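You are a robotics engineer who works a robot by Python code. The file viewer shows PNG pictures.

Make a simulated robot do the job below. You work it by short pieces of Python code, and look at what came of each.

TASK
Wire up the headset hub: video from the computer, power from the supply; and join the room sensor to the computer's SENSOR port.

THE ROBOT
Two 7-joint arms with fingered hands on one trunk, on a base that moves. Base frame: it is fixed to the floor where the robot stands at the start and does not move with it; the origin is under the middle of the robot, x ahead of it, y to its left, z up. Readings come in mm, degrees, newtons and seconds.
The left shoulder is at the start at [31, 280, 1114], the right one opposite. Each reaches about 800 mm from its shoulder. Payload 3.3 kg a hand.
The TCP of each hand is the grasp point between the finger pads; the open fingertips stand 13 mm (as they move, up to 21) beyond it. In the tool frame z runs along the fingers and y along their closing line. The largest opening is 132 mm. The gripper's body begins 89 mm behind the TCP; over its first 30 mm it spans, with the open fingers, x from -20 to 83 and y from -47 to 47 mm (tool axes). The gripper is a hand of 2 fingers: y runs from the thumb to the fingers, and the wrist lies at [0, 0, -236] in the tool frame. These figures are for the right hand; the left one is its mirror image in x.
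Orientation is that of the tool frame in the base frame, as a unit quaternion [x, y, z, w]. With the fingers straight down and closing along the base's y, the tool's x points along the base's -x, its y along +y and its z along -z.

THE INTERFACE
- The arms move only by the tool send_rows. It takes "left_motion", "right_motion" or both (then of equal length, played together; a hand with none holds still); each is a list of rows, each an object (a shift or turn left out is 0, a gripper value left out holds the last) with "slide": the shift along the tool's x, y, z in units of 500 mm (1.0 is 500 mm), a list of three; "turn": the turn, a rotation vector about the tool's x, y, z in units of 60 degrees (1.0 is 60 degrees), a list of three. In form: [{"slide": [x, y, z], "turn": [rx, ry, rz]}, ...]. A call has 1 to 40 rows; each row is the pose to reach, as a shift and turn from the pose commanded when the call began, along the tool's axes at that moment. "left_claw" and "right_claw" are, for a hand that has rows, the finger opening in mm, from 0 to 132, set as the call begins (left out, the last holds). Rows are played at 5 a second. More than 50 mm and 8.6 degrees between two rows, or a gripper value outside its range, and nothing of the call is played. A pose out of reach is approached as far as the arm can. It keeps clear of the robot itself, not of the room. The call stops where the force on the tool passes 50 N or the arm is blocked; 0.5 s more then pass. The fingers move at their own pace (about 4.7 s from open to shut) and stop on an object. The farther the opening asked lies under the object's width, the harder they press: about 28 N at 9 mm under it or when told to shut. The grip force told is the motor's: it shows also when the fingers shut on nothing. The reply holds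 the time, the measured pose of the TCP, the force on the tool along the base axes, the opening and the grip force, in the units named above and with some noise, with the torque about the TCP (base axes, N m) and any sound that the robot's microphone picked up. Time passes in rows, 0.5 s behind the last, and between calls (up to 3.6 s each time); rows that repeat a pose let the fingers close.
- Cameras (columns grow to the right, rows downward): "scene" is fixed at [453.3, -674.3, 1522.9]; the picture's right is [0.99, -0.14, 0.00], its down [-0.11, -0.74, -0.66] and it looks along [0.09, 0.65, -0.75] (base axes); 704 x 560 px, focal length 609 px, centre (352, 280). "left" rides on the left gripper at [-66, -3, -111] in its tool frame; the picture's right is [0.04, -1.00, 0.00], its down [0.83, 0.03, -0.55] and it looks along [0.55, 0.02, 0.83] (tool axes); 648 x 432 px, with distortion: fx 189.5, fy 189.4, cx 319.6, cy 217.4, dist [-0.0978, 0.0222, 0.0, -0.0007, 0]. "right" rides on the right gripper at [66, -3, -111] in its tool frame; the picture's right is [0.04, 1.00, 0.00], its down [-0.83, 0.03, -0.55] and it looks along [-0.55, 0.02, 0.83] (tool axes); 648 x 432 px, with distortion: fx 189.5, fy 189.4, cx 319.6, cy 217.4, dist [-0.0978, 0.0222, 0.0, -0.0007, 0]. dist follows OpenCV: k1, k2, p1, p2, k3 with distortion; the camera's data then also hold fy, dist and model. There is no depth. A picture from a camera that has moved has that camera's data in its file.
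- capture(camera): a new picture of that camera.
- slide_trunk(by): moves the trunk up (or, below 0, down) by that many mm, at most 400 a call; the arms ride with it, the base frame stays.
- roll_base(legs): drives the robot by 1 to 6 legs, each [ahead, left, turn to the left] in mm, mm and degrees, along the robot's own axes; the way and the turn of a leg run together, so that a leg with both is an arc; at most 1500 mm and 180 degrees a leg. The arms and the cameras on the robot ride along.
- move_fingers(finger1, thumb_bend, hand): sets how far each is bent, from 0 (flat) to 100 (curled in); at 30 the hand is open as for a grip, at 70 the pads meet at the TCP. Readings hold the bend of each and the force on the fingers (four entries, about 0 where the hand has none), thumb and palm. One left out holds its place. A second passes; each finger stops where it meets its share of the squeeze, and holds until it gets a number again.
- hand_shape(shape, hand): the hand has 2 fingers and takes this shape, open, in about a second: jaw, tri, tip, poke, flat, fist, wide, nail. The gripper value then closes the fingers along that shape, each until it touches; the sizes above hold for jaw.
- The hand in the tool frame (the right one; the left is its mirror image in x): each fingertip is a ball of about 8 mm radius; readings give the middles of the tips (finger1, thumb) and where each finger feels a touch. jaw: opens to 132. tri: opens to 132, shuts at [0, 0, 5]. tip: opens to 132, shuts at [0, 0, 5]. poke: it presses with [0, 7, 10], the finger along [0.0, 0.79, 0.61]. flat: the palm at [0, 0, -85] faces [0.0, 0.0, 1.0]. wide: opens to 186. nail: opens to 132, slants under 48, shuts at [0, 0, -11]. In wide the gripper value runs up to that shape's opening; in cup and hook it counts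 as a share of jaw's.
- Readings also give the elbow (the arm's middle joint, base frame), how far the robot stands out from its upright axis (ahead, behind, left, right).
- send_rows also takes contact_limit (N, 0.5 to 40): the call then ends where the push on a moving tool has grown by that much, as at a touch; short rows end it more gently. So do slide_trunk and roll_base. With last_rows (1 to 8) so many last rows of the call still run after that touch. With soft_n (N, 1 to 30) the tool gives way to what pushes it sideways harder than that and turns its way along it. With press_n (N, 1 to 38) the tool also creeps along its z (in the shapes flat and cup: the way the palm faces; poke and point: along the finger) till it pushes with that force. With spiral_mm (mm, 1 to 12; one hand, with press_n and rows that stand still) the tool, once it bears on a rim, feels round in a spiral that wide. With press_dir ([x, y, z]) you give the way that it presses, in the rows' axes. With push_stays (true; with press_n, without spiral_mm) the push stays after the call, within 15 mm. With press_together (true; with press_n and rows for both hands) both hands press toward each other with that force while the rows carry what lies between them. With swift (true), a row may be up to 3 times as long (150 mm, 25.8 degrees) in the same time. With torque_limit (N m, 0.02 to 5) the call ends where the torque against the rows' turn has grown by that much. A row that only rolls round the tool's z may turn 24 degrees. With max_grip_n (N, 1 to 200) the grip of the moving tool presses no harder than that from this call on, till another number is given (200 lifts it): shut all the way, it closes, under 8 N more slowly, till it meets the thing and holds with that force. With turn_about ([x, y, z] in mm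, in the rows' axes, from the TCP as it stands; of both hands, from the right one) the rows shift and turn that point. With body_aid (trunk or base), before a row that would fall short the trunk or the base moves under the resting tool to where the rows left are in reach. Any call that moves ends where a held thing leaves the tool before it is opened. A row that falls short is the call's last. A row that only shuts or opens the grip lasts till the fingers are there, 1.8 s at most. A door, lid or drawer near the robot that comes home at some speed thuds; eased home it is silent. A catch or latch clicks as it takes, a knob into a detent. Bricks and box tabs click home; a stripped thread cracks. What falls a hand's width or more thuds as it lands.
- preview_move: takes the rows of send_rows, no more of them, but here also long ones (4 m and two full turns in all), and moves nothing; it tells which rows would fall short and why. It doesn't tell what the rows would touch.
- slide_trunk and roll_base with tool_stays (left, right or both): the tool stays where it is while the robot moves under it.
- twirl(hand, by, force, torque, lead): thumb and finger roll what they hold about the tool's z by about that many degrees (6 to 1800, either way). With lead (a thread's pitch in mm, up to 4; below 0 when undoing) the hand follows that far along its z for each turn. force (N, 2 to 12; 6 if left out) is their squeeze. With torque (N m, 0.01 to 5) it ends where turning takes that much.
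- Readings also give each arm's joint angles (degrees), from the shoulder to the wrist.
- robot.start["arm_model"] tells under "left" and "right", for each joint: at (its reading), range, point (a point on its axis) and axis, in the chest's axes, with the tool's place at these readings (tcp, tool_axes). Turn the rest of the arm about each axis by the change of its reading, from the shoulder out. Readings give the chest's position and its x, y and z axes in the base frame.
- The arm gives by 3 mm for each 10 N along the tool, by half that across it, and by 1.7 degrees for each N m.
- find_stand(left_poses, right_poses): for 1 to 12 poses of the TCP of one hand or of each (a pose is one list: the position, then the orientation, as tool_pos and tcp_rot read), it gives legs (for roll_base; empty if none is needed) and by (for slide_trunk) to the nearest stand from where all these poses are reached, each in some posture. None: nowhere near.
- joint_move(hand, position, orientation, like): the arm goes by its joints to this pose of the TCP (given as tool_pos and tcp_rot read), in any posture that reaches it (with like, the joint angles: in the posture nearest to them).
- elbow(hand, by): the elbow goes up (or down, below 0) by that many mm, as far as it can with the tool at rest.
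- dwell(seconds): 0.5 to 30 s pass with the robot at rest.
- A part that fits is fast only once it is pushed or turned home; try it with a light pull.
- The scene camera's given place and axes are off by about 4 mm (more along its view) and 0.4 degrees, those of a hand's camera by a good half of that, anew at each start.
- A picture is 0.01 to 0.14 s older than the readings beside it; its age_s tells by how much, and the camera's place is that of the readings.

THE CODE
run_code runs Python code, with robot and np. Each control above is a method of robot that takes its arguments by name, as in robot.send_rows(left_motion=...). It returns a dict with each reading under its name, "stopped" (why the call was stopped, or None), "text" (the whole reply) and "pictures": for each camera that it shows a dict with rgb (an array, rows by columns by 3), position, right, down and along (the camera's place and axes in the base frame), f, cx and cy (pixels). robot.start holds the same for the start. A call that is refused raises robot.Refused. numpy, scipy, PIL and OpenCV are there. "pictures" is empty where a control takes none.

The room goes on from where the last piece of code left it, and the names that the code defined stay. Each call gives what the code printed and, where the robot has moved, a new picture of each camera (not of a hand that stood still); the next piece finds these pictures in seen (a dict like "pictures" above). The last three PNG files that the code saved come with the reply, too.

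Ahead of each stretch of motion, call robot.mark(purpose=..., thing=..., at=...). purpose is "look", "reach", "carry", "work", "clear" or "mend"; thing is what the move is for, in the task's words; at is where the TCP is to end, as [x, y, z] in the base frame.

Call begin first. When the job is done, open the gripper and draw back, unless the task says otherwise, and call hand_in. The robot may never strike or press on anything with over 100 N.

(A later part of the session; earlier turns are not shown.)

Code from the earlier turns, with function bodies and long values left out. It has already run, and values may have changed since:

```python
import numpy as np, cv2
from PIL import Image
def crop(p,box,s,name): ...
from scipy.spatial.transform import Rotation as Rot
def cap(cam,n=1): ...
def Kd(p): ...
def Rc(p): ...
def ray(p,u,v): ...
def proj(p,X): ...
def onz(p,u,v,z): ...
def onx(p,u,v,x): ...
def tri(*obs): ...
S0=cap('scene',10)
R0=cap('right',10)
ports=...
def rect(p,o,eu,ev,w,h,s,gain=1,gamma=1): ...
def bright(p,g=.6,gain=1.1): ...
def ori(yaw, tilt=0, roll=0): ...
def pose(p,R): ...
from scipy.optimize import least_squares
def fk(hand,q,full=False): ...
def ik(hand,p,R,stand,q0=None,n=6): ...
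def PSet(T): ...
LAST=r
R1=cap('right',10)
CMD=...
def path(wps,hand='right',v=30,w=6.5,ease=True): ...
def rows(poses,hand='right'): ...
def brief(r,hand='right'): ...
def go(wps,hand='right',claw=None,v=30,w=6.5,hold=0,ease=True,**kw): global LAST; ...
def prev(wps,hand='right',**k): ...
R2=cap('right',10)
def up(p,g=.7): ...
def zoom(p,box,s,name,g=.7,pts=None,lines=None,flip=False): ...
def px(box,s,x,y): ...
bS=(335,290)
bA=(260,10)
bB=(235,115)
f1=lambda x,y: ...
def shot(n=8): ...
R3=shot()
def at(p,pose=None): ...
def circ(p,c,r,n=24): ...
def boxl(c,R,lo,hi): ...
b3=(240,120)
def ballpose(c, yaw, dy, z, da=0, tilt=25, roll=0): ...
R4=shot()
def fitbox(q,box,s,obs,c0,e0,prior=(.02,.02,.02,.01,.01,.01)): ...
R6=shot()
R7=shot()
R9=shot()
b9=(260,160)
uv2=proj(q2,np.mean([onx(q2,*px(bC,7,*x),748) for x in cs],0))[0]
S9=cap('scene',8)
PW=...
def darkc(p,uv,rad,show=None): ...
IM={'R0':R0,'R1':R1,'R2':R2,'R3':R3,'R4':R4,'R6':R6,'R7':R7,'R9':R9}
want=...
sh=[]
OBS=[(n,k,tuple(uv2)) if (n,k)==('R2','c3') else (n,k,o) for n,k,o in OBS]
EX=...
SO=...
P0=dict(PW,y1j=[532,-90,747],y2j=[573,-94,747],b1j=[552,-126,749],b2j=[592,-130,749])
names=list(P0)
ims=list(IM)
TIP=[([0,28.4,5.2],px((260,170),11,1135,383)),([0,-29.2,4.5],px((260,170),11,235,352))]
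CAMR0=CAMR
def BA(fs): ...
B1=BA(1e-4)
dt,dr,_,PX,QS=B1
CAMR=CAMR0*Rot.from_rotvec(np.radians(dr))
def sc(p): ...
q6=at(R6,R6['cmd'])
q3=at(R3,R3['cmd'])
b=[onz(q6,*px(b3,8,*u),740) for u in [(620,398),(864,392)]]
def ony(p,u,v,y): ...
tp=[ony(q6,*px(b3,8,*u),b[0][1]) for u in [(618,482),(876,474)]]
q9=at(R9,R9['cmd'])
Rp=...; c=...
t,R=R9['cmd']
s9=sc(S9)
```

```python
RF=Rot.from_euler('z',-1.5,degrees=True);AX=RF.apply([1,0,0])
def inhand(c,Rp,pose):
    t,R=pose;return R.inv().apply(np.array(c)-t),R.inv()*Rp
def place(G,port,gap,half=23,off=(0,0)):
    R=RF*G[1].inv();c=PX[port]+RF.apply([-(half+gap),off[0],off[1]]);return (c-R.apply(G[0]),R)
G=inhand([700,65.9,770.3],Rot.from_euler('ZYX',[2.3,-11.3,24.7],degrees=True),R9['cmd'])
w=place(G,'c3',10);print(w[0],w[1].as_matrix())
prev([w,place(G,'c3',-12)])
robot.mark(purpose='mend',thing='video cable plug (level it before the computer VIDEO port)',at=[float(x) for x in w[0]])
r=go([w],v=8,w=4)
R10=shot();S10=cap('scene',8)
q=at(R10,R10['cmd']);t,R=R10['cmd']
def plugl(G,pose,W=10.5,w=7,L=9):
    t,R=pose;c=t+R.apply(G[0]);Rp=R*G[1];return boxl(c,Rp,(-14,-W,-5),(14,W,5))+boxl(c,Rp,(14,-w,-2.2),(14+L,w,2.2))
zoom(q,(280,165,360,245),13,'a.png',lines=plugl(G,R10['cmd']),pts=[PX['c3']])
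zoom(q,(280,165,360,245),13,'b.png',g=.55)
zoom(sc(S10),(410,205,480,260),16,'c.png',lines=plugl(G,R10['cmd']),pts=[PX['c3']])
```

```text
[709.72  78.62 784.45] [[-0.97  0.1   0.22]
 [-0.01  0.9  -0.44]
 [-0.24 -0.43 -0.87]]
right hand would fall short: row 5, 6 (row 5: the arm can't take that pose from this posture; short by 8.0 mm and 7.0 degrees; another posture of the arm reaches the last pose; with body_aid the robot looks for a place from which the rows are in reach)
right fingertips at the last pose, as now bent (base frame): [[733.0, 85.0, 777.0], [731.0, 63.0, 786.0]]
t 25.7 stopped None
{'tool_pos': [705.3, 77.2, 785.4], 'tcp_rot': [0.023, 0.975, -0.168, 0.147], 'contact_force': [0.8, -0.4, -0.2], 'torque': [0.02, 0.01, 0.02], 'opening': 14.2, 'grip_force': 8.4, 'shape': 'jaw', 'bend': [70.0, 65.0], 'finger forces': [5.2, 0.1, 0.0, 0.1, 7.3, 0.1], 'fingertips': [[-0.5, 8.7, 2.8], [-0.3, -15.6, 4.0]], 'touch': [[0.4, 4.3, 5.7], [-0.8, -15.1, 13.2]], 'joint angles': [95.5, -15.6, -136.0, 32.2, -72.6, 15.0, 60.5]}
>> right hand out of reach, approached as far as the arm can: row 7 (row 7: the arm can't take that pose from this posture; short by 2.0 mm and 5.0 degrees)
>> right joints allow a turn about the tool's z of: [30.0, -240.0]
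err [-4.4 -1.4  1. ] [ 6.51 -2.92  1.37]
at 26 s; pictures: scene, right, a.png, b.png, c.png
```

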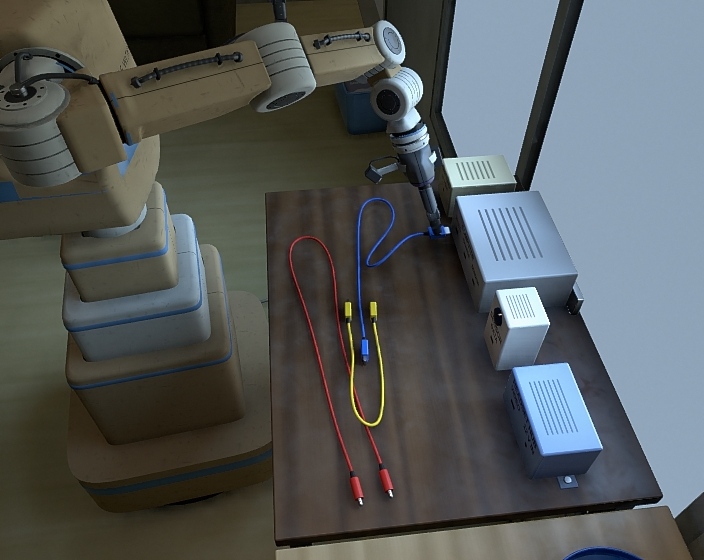

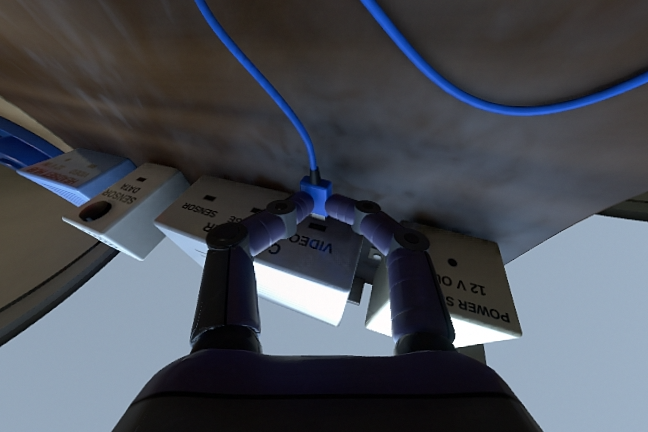

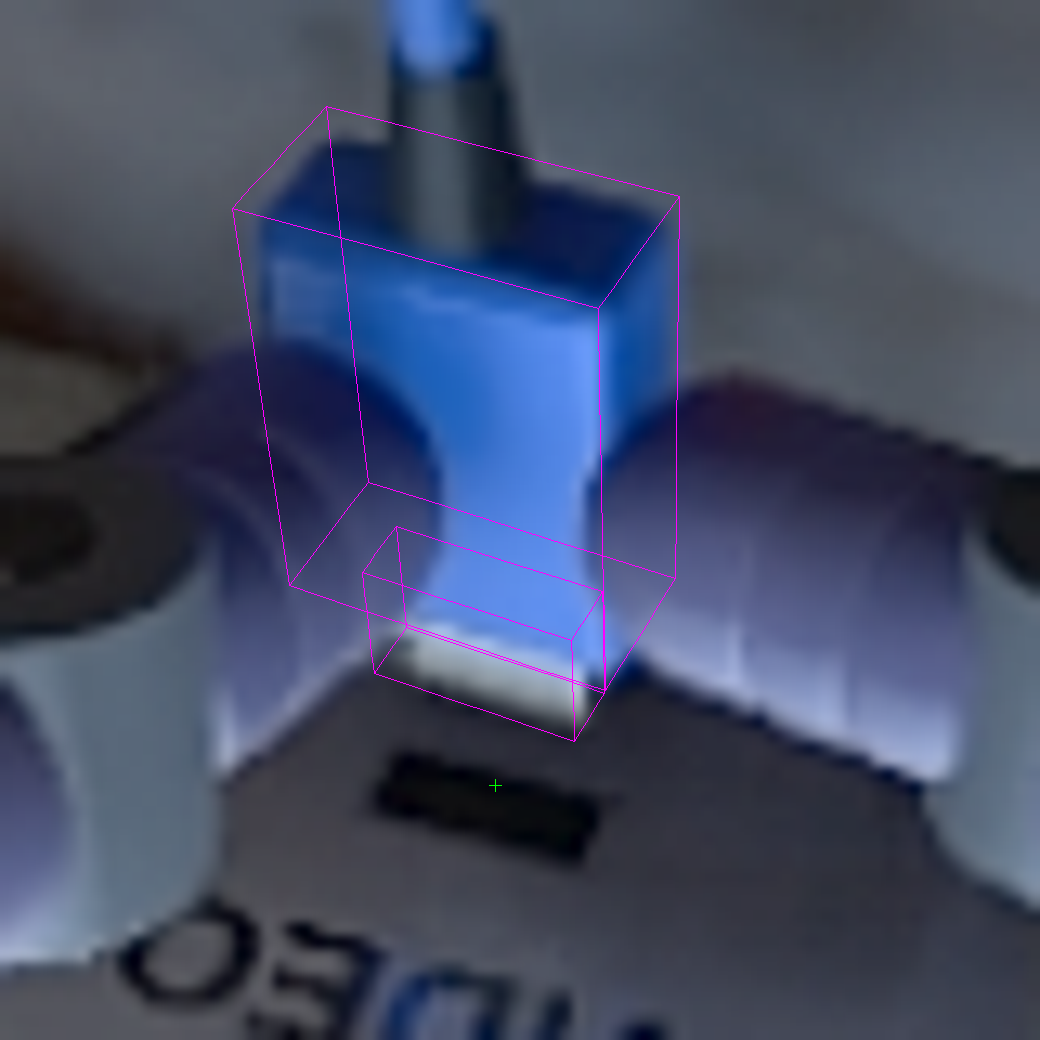

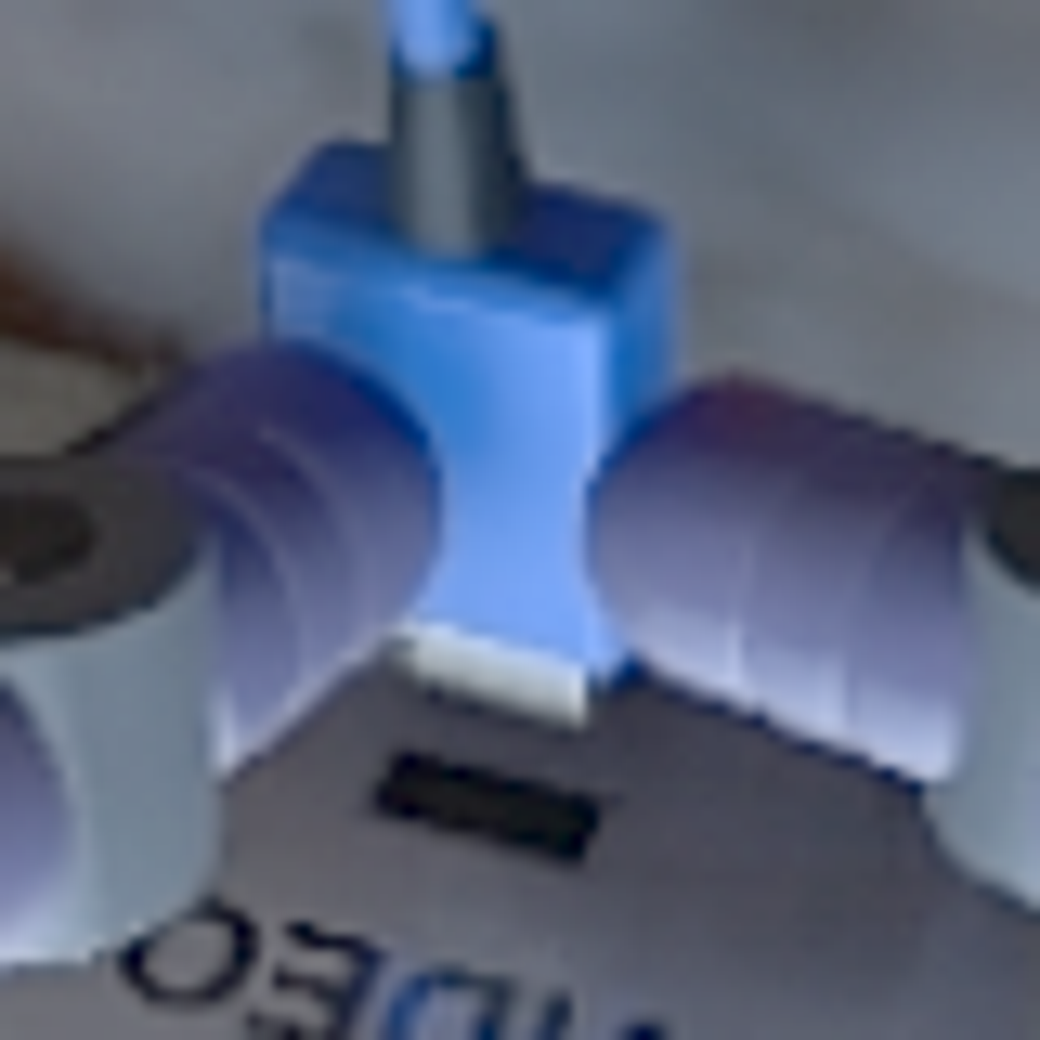

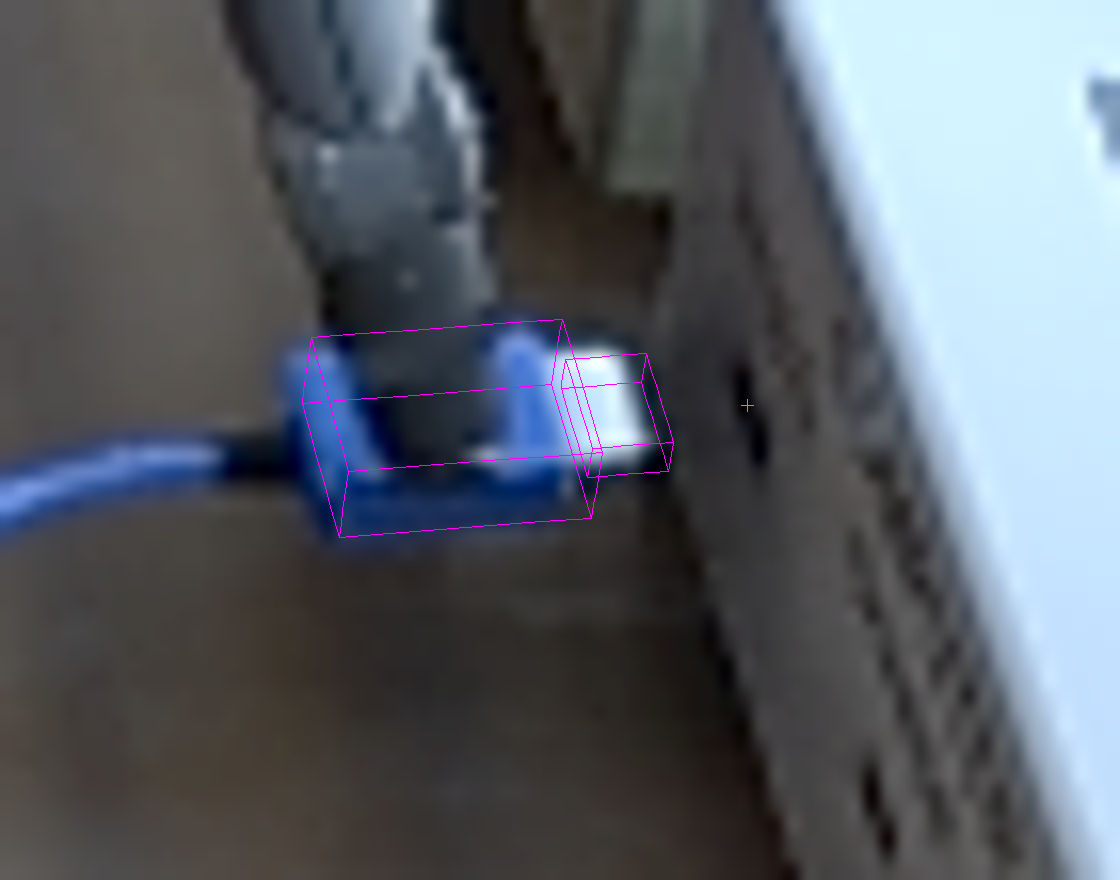

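```python
import re,ast
def ptips(sl,hand='right'):
    r=robot.preview_move(**{hand+'_motion':[{'slide':[float(x)/500 for x in sl],'turn':[0,0,0]}]})
    m=re.search(r'base frame\): (\[\[.*?\]\])',r['text']);return np.array(ast.literal_eval(m.group(1)))
a=ptips([0,0,0]);print(a,ptips([0,0,-100])-a)
for t,R in (R10['cmd'],R10['tcp']): print(t+R.apply(LAST['right_fingertips']),R.apply([0,0,-100]))
print(LAST['chest position'],LAST['robot x, y, heading'])
w=place(G,'c3',-12)
for st in [(127,221,5.7,0),(127,281,5.7,0),(127,221,16,0),(127,271,12,0),(127,261,16,0),(127,261,16,-60)]:
    q,e,m=ik('right',*w,st,LAST['right_joint angles']);print(st,q.round(0),round(e,1),round(m))
print(robot.find_stand(right_poses=[pose(*w)])['text'])
```

```text
[[707.  85. 778.]
 [706.  62. 785.]] [[-27.  33.  90.]
 [-28.  33.  90.]]
[[711.68  85.2  778.4 ]
 [709.4   62.86 787.75]] [-22.42  44.07  86.92]
[[707.38  84.47 780.24]
 [705.23  61.16 786.89]] [-27.86  33.4   90.04]
[142.1, 221.6, 1113.1] [122.6, 222.1, 5.8]
(127, 221, 5.7, 0) [  91.  -21. -147.   21.  -73.   23.   56.] 36.1 0
(127, 281, 5.7, 0) [  91.  -15. -147.   21.  -73.   22.   51.] 17.5 0
(127, 221, 16, 0) [  91.  -12. -147.   22.  -78.   24.   57.] 1.5 0
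(127, 271, 12, 0) [  93.   -9. -145.   27.  -75.   21.   55.] 0.1 2
(127, 261, 16, 0) [  97.    1. -134.   42.  -78.   10.   61.] 0.0 6
(127, 261, 16, -60) [ 107.    1. -140.   52.  -78.   18.   64.] 0.0 6
legs: [[0.0, 0.0, 30.0]]
by: 0.0
at 26 s; pictures: scene
```

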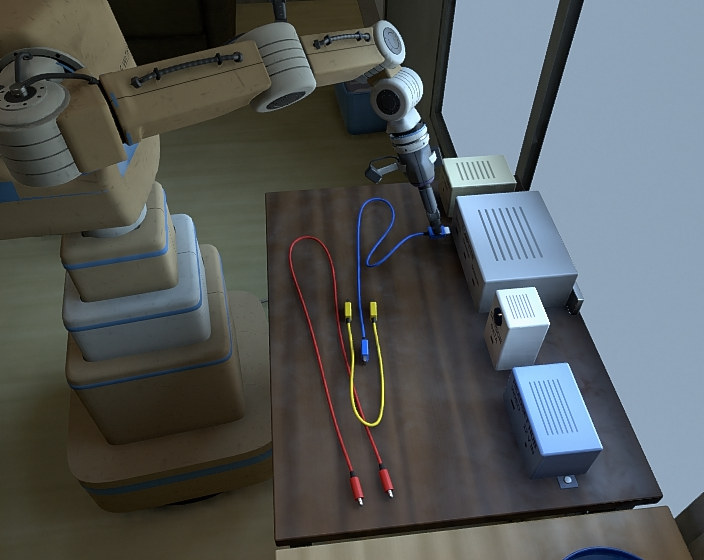

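```python
robot.mark(purpose='mend',thing='video cable plug (gain reach at the computer VIDEO port)',at=[705,77,785])
r=robot.roll_base(legs=[[2,40,14]],tool_stays='right');LAST=r;brief(r);print(r['robot x, y, heading'],r['chest position'])
def sync(hand='right'):
    # commanded pose from previews (nothing moves)
    rng=np.random.default_rng(1);S=np.vstack([np.zeros(3),rng.uniform([0,-50,-90],[70,50,0],(14,3))]);A=[];B=[]
    for s in S:
        r=robot.preview_move(**{hand+'_motion':[{'slide':[float(x)/500 for x in s],'turn':[0,0,0]}]})
        if 'every row' not in r['text']: continue
        m=re.search(r'base frame\): (\[\[.*?\]\])',r['text']);A.append(s);B.append(np.array(ast.literal_eval(m.group(1))).mean(0))
    A=np.array(A);B=np.array(B);R,_=Rot.align_vectors(B-B.mean(0),A-A.mean(0))
    mid=B.mean(0)-R.apply(A.mean(0));t=mid-R.apply(np.mean(LAST[hand+'_fingertips'],0))
    print('sync',len(A),'res',np.abs(B-mid-R.apply(A)).max().round(2),'vs measured',t-LAST[hand+'_tool_pos'],np.degrees((R*Rot.from_quat(LAST[hand+'_tcp_rot']).inv()).as_rotvec()))
    return t,R
CMD['right']=sync()
R11=shot()
def resect(p,keys,pose=None,show=None,sp=1.0,sr=.25):
    t,R=pose or p['cmd'];q=at(p,(t,R));O=[]
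    for k in keys:
        uv=proj(q,PX[k])[0];e=proj(q,PX[k]+[0,8,0])[0];rad=int(np.linalg.norm(e-uv)+5)
        o=darkc(q,uv,rad);o=darkc(q,o,rad,show);O.append(o);print(k,'px off',np.array(o)-uv)
    def f(x):
        q=at(p,(t+x[:3],Rot.from_rotvec(np.radians(x[3:]))*R));return np.r_[((proj(q,[PX[k] for k in keys])-O)/.3).ravel(),x[:3]/sp,x[3:]/sr]
    o=least_squares(f,np.zeros(6));print('resect',o.x,'cost',round(o.cost,1));return t+o.x[:3],Rot.from_rotvec(np.radians(o.x[3:]))*R
P11=resect(R11,['c3','c1','sup'])
zoom(at(R11,P11),(280,165,360,245),13,'a.png',lines=plugl(G,P11),pts=[PX['c3']])
prev([place(G,'c3',6),place(G,'c3',-14)])
```

```text
t 28.4 stopped None
{'tool_pos': [704.5, 75.6, 782.8], 'tcp_rot': [0.021, 0.975, -0.166, 0.145], 'contact_force': [-0.8, -0.3, 0.0], 'torque': [0.0, 0.03, 0.0], 'opening': 14.2, 'grip_force': 8.6, 'shape': 'jaw', 'bend': [70.0, 65.0], 'finger forces': [5.3, 0.0, 0.1, 0.0, 7.2, 0.0], 'fingertips': [[-0.5, 8.7, 2.8], [-0.3, -15.6, 4.0]], 'touch': [[0.8, 4.5, 5.8], [-0.8, -15.2, 12.6]], 'joint angles': [103.1, 22.3, -123.2, 78.9, -77.8, -6.3, 78.4]}
[116.5, 258.6, 19.5] [134.6, 262.9, 1114.1]
sync 15 res 0.64 vs measured [-0.33  2.68  0.72] [-0.06  0.1   0.05]
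c3 px off [3.45 0.02]
c1 px off [ 2.24 -0.4 ]
sup px off [4.06 0.37]
resect [ 0.48 -2.83  0.48 -0.13 -0.02 -0.01] cost 4.7
every row is in reach
right fingertips at the last pose, as now bent (base frame): [[736.0, 84.0, 778.0], [734.0, 62.0, 788.0]]
at 28 s; pictures: scene, left, a.png
```

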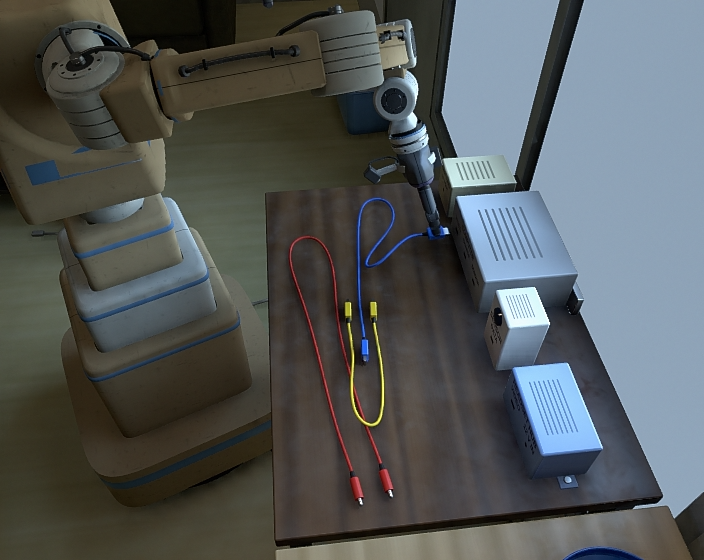

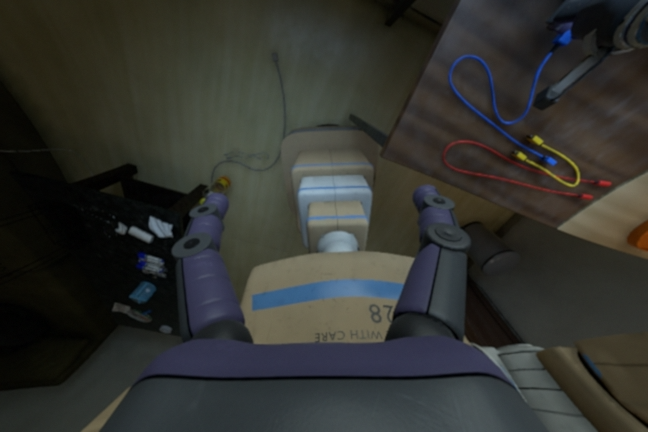

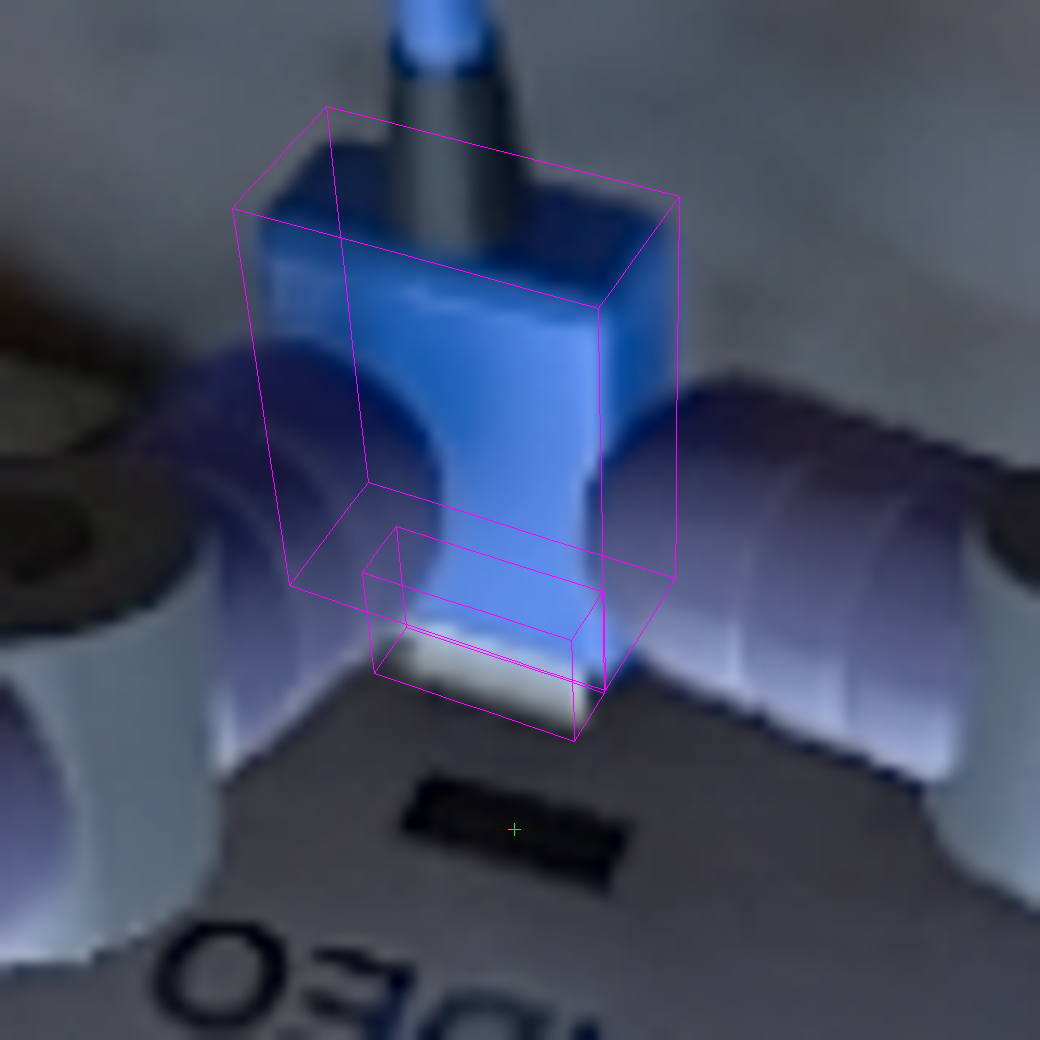

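```python
CMD['right']=P11
_go=go
def go(wps,hand='right',check=True,**k):
    if wps and check:
        t=robot.preview_move(**{hand+'_motion':rows(path(wps,hand),hand)})['text']
        if 'every row' not in t: raise RuntimeError(t)
    return _go(wps,hand,**k)
w=place(G,'c3',4)
robot.mark(purpose='carry',thing='video cable plug to the computer VIDEO port',at=[float(x) for x in w[0]])
r=go([w],v=6,w=3)
R12=shot();S12=cap('scene',8)
P12=resect(R12,['c1','sup'])
zoom(at(R12,P12),(290,190,345,240),20,'a.png',lines=plugl(G,P12)+boxl(PX['c3'],RF,(0,-7.6,-2.85),(.01,7.6,2.85)),pts=[PX['c3']],g=.55)
zoom(at(R12,P12),(290,190,345,240),20,'b.png',g=.5)
zoom(sc(S12),(420,210,475,255),20,'c.png',lines=plugl(G,P12),pts=[PX['c3']])
```

```text
t 30.1 stopped None
{'tool_pos': [715.5, 81.4, 784.9], 'tcp_rot': [0.022, 0.967, -0.225, 0.122], 'contact_force': [0.6, 0.8, 0.5], 'torque': [0.0, 0.02, 0.0], 'opening': 14.2, 'grip_force': 9.2, 'shape': 'jaw', 'bend': [70.0, 65.0], 'finger forces': [5.1, 0.1, 0.1, 0.0, 7.1, 0.0], 'fingertips': [[-0.5, 8.7, 2.8], [-0.3, -15.6, 4.0]], 'touch': [[0.7, 3.6, 6.1], [-1.2, -15.1, 13.3]], 'joint angles': [101.2, 10.5, -130.8, 61.5, -79.1, 3.5, 72.3]}
>> right joints allow a turn about the tool's z of: [100.0, -250.0]
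err [-0.2  2.9  0.5] [ 0.04 -0.09  0.03]
c1 px off [-1.37 -1.84]
sup px off [-2.47 -2.08]
resect [ 0.9   1.68  0.6   0.03 -0.03  0.24] cost 2.6
at 30 s; pictures: scene, right, a.png, b.png, c.png
```

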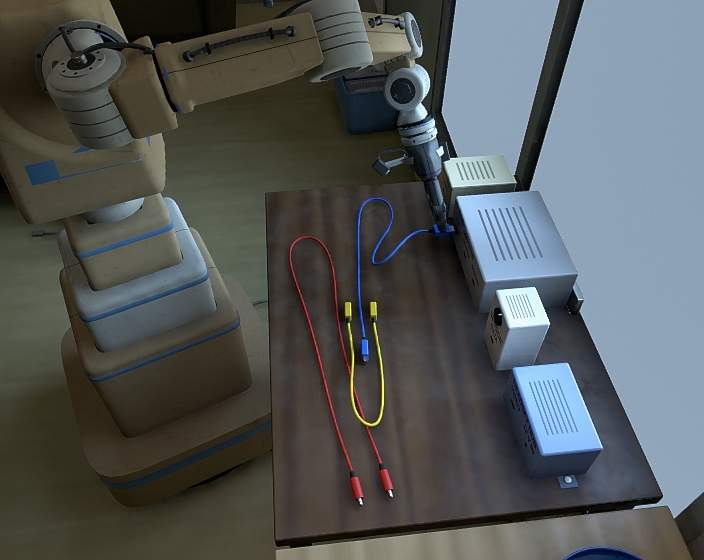

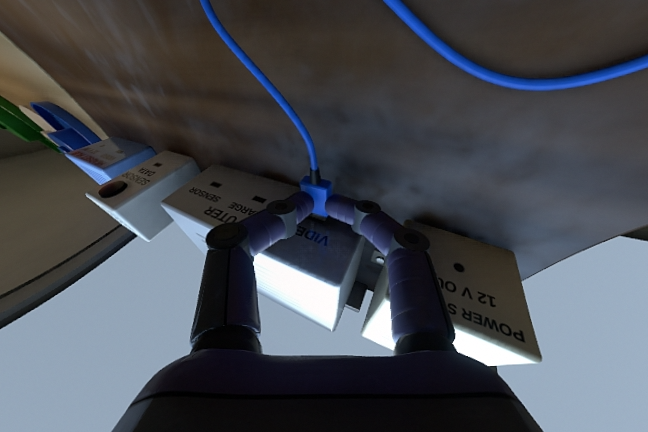

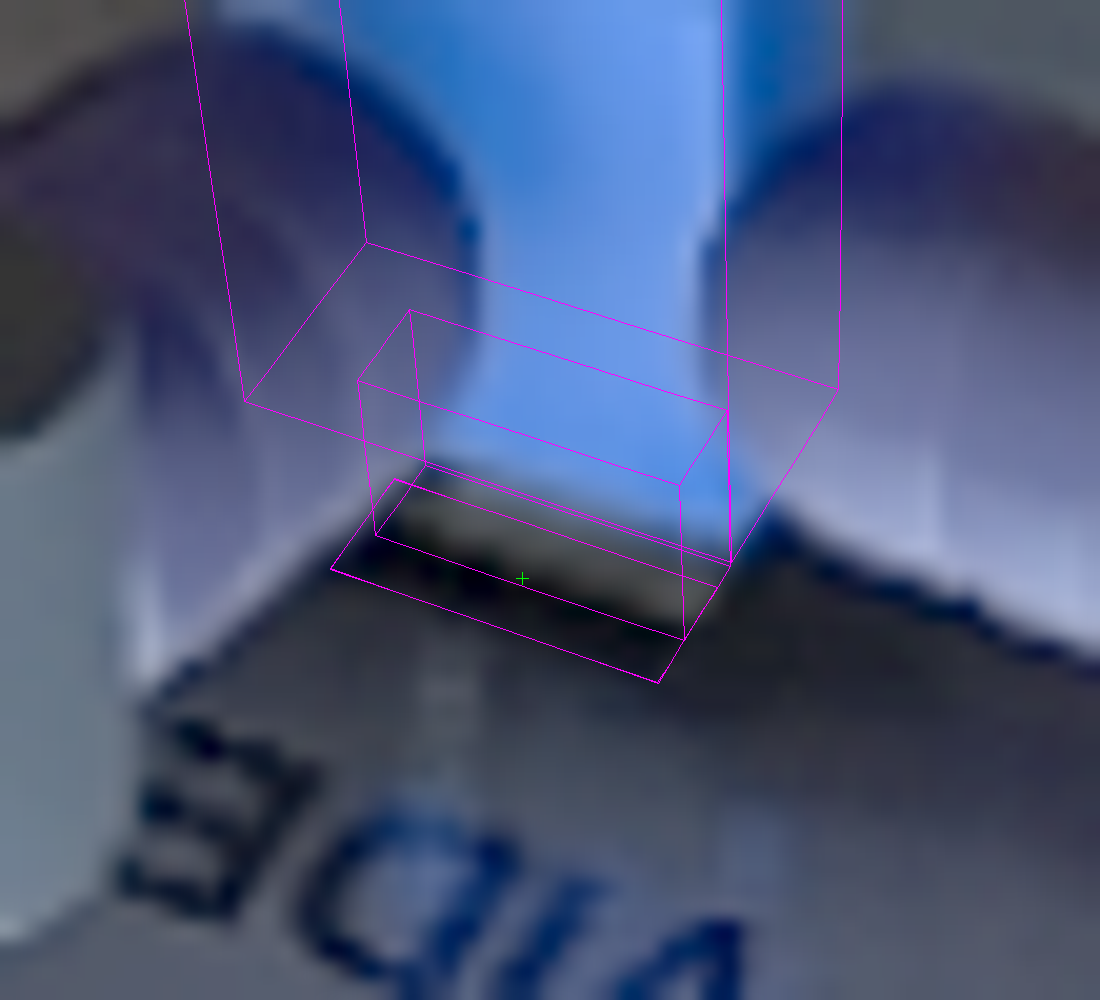

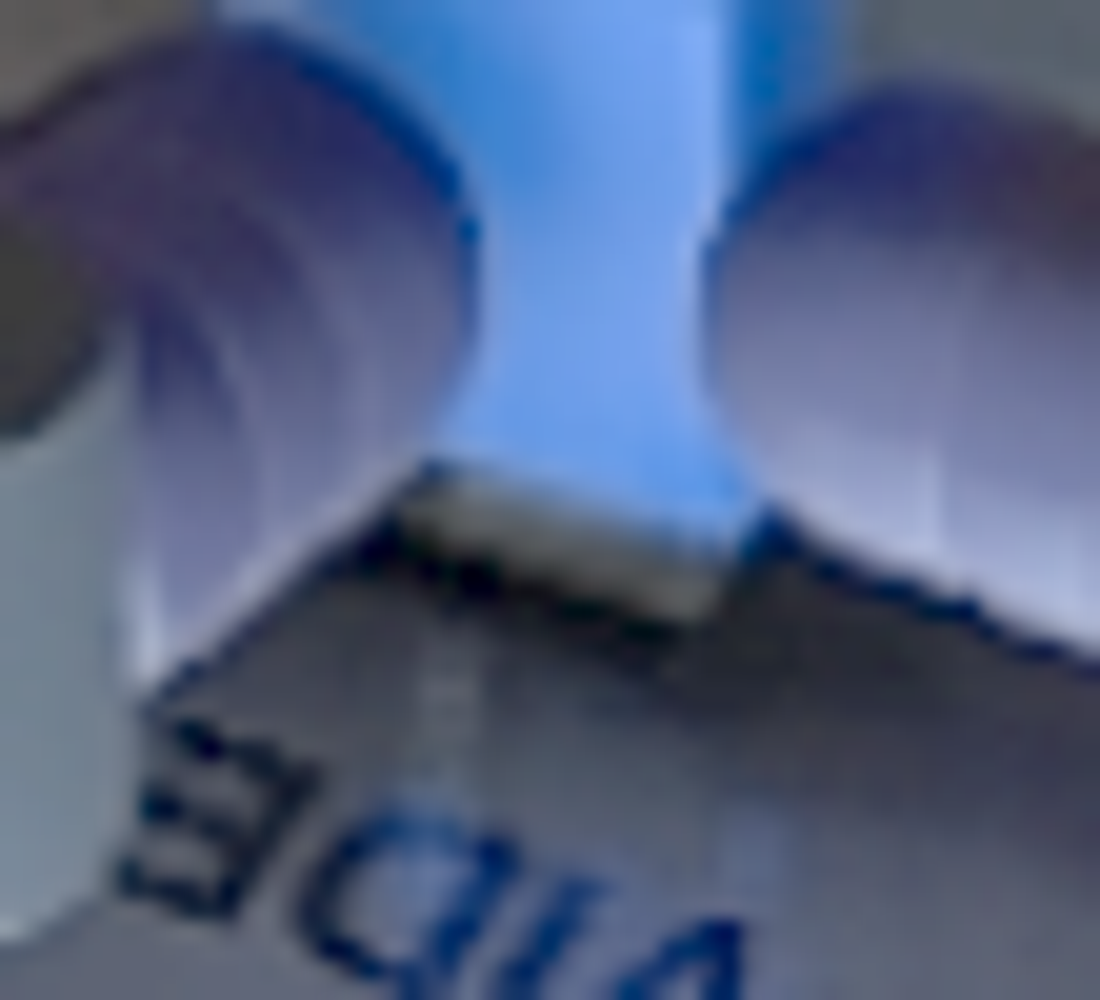

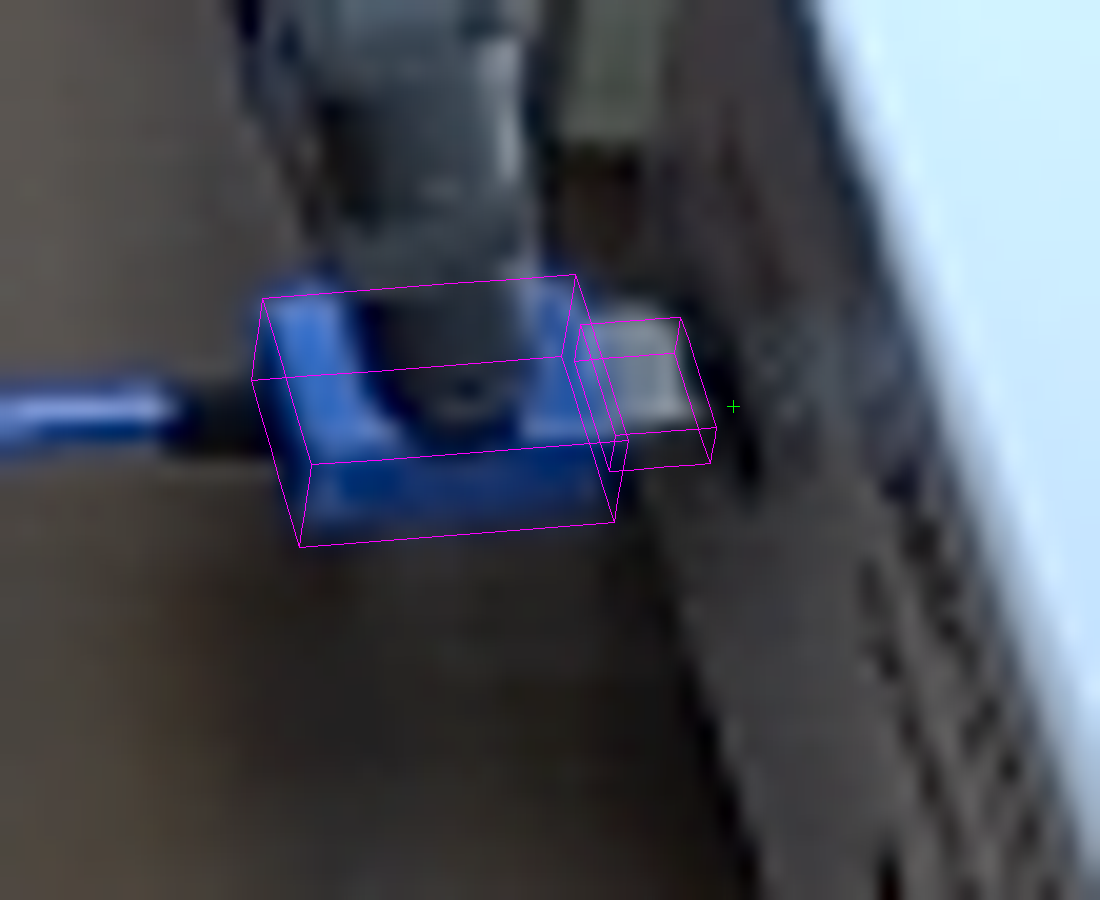

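```python
t,R=CMD['right'];t0=t+RF.apply([0,-2.5,-0.9])
robot.mark(purpose='work',thing='video cable plug into the computer VIDEO port',at=[float(x) for x in t0+AX*13])
r=go([(t0,R),(t0+AX*13,R)],v=1.2,ease=False,contact_limit=3)
R13=shot();S13=cap('scene',8)
P13=resect(R13,['c1','sup'])
def rel(G,pose,port,half=23):
    t,R=pose;tip=t+R.apply(G[0]+G[1].apply([half,0,0]));print('tip rel port',RF.inv().apply(tip-PX[port]))
rel(G,P13,'c3')
zoom(at(R13,P13),(285,165,355,240),14,'a.png',lines=plugl(G,P13)+boxl(PX['c3'],RF,(0,-7.6,-2.85),(.01,7.6,2.85)),pts=[PX['c3']],g=.55)
zoom(at(R13,P13),(290,190,345,240),20,'b.png',g=.5)
zoom(sc(S13),(420,210,475,255),20,'c.png',pts=[PX['c3']])
```

```text
t 33.2 stopped stopped in row 13 (right hand): the force on the tool changed by as much as was asked; the commanded pose now lies on the row's line, as far along as the tool got
{'tool_pos': [721.4, 78.2, 784.2], 'tcp_rot': [0.022, 0.967, -0.225, 0.122], 'contact_force': [-0.3, 0.1, -0.1], 'torque': [-0.01, 0.0, 0.02], 'opening': 13.6, 'grip_force': 15.1, 'shape': 'jaw', 'bend': [71.0, 65.0], 'finger forces': [9.9, 0.0, 0.0, 0.0, 11.7, 0.0], 'fingertips': [[0.3, 7.6, 2.8], [-0.3, -15.6, 4.0]], 'touch': [[3.4, 5.3, 7.8], [-0.8, -16.5, 12.7]], 'joint angles': [100.7, 10.2, -131.4, 59.1, -78.5, 4.1, 70.4]}
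>> right joints allow a turn about the tool's z of: [100.0, -250.0]
>> stopped in row 13 (right hand): the force on the tool changed by as much as was asked; the commanded pose now lies on the row's line, as far along as the tool got
err [-7.3  2.6  0.7] [ 0.04 -0.09  0.03]
c1 px off [-0.65 -1.45]
sup px off [ 1.25 -0.32]
resect [ 1.4  -0.27 -0.18 -0.08 -0.01  0.16] cost 1.4
tip rel port [ 3.15 -0.27 -0.38]
at 33 s; pictures: scene, right, a.png, b.png, c.png
```

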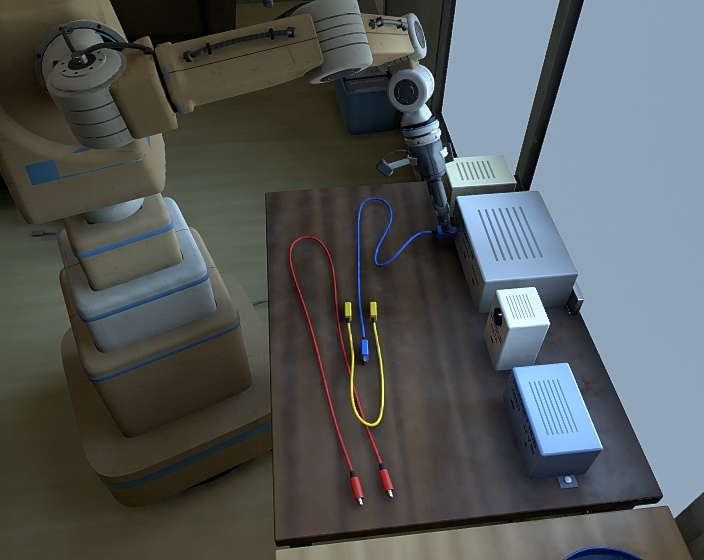

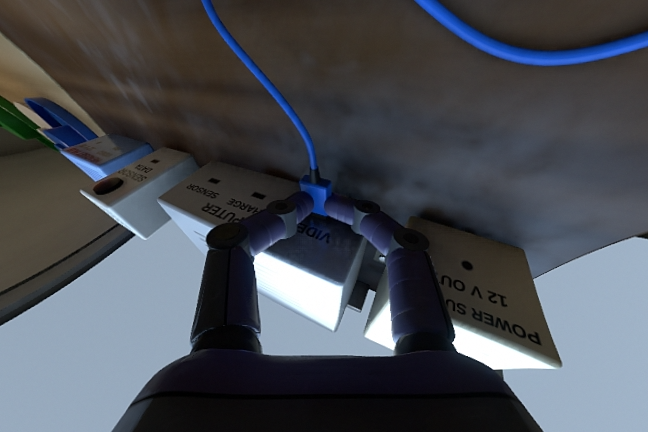

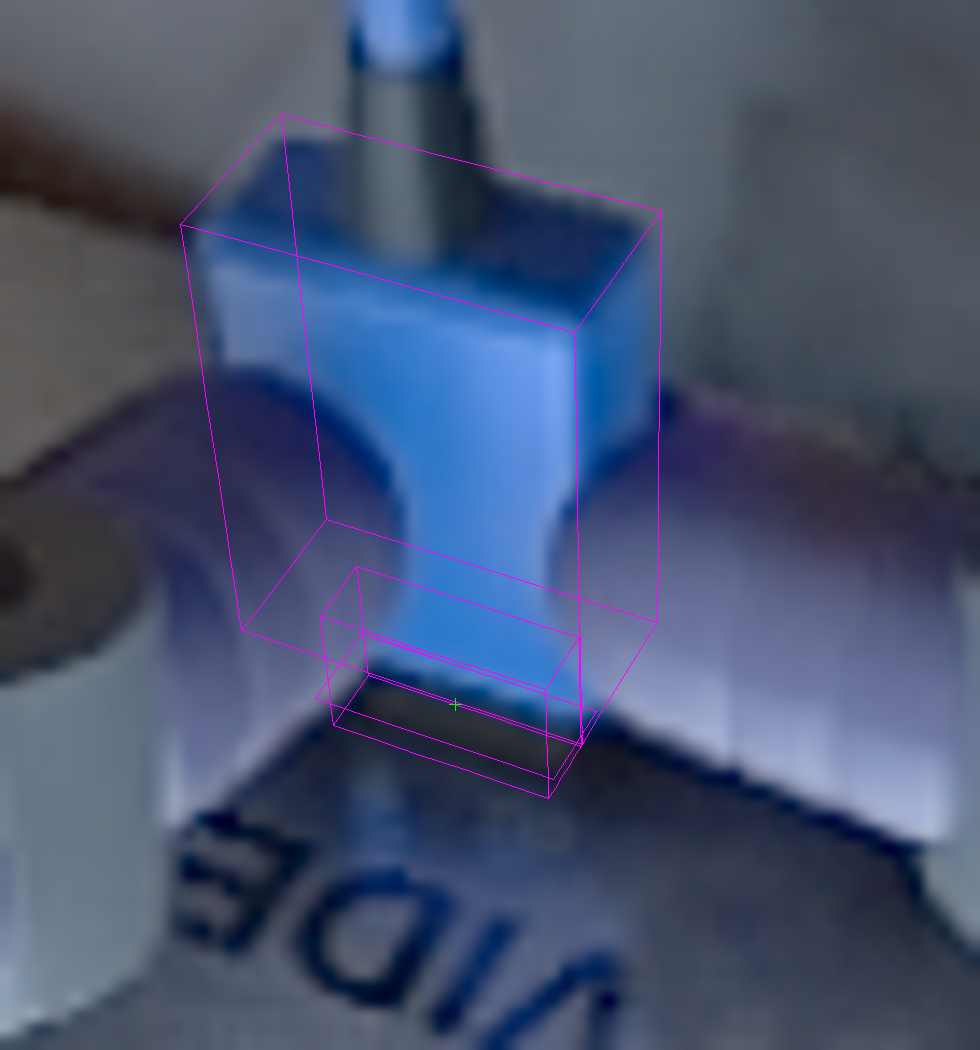

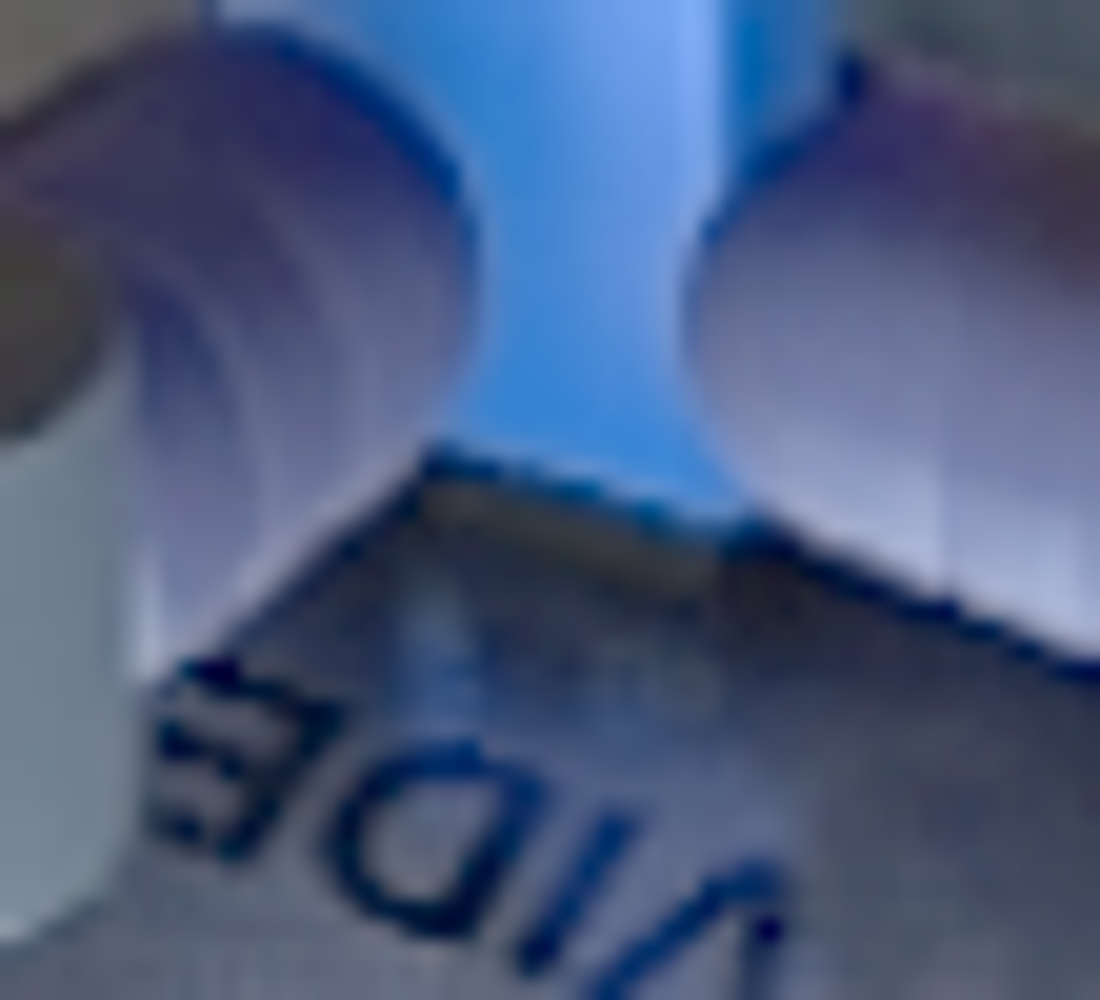

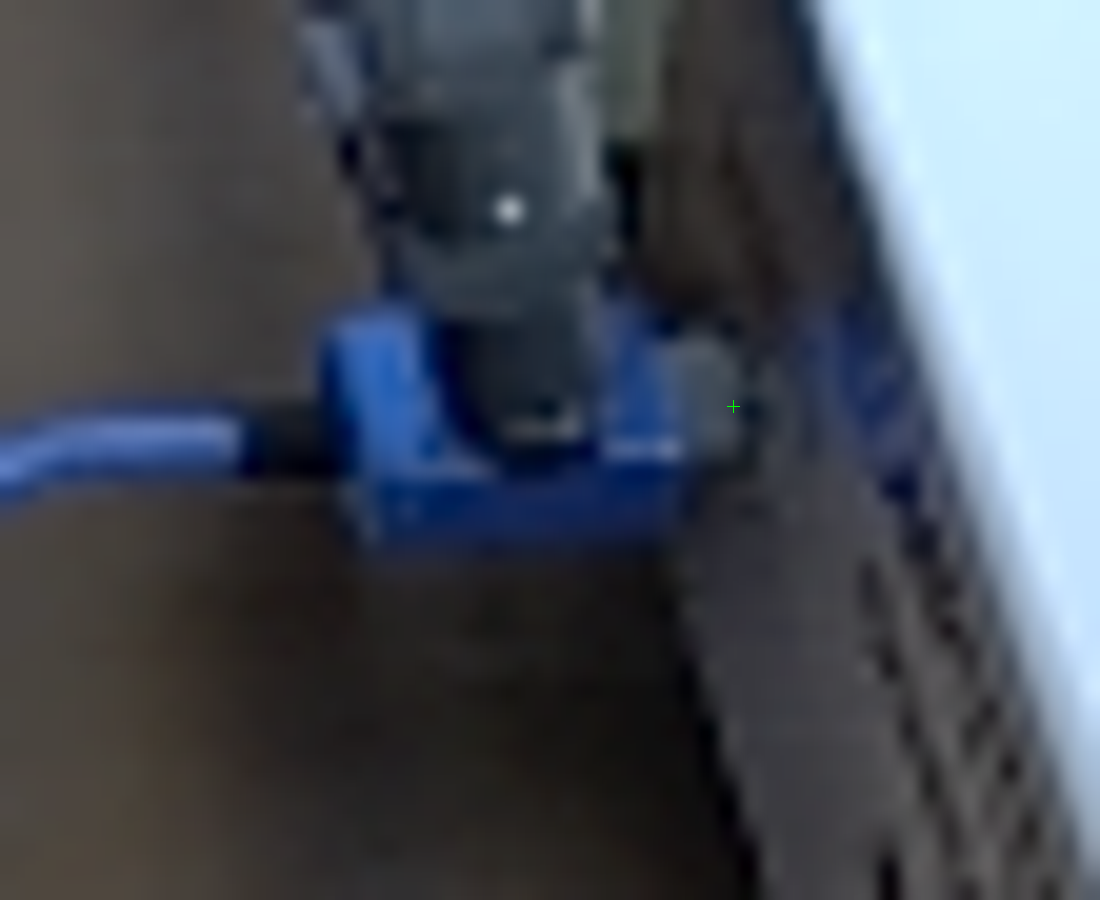

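```python
CMD['right']=P13
def axd(v=None): return [float(x) for x in CMD['right'][1].inv().apply(AX if v is None else v)]
robot.mark(purpose='work',thing='video cable plug into the computer VIDEO port',at=[float(x) for x in P13[0]+AX*6])
r=go([],hold=6,press_n=9,press_dir=axd())
def look(keys,port,G,sbox,half=23,**k):
    p=shot();s=cap('scene',8);P=resect(p,keys,pose=p['tcp']);rel(G,P,port,half)
    zoom(at(p,P),(285,165,355,240),14,'a.png',lines=plugl(G,P,**k)+boxl(PX[port],RF,(0,-7.6,-2.85),(.01,7.6,2.85)),pts=[PX[port]],g=.55)
    zoom(at(p,P),(285,165,355,240),14,'b.png',g=.5)
    zoom(sc(s),sbox,20,'c.png',pts=[PX[port]]);return p,s,P
R14,S14,P14=look(['c1','sup'],'c3',G,(420,210,475,255))
```

```text
t 34.7 stopped None
{'tool_pos': [726.2, 78.4, 784.1], 'tcp_rot': [0.023, 0.966, -0.226, 0.12], 'contact_force': [-6.5, 0.2, 0.7], 'mean force': [-4.63, 0.06, 0.5], 'torque': [0.01, 0.06, -0.04], 'opening': 14.3, 'grip_force': 19.9, 'shape': 'jaw', 'bend': [71.0, 65.0], 'finger forces': [14.5, 0.1, 0.0, 0.0, 16.0, 0.0], 'fingertips': [[-1.0, 7.6, 1.3], [-0.3, -15.6, 4.0]], 'touch': [[1.1, 3.6, 9.0], [0.7, -16.2, 12.6]], 'joint angles': [100.0, 9.2, -132.2, 55.8, -78.2, 5.4, 68.4]}
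>> right joints allow a turn about the tool's z of: [110.0, -240.0]
err [3.4 0.5 0.1] [-0.04  0.19 -0.34]
c1 px off [ 0.03 -0.48]
sup px off [1.17 0.61]
resect [ 0.47 -0.53 -0.26 -0.11  0.    0.08] cost 0.5
tip rel port [ 6.94 -0.37 -0.61]
at 35 s; pictures: scene, right, a.png, b.png, c.png
```

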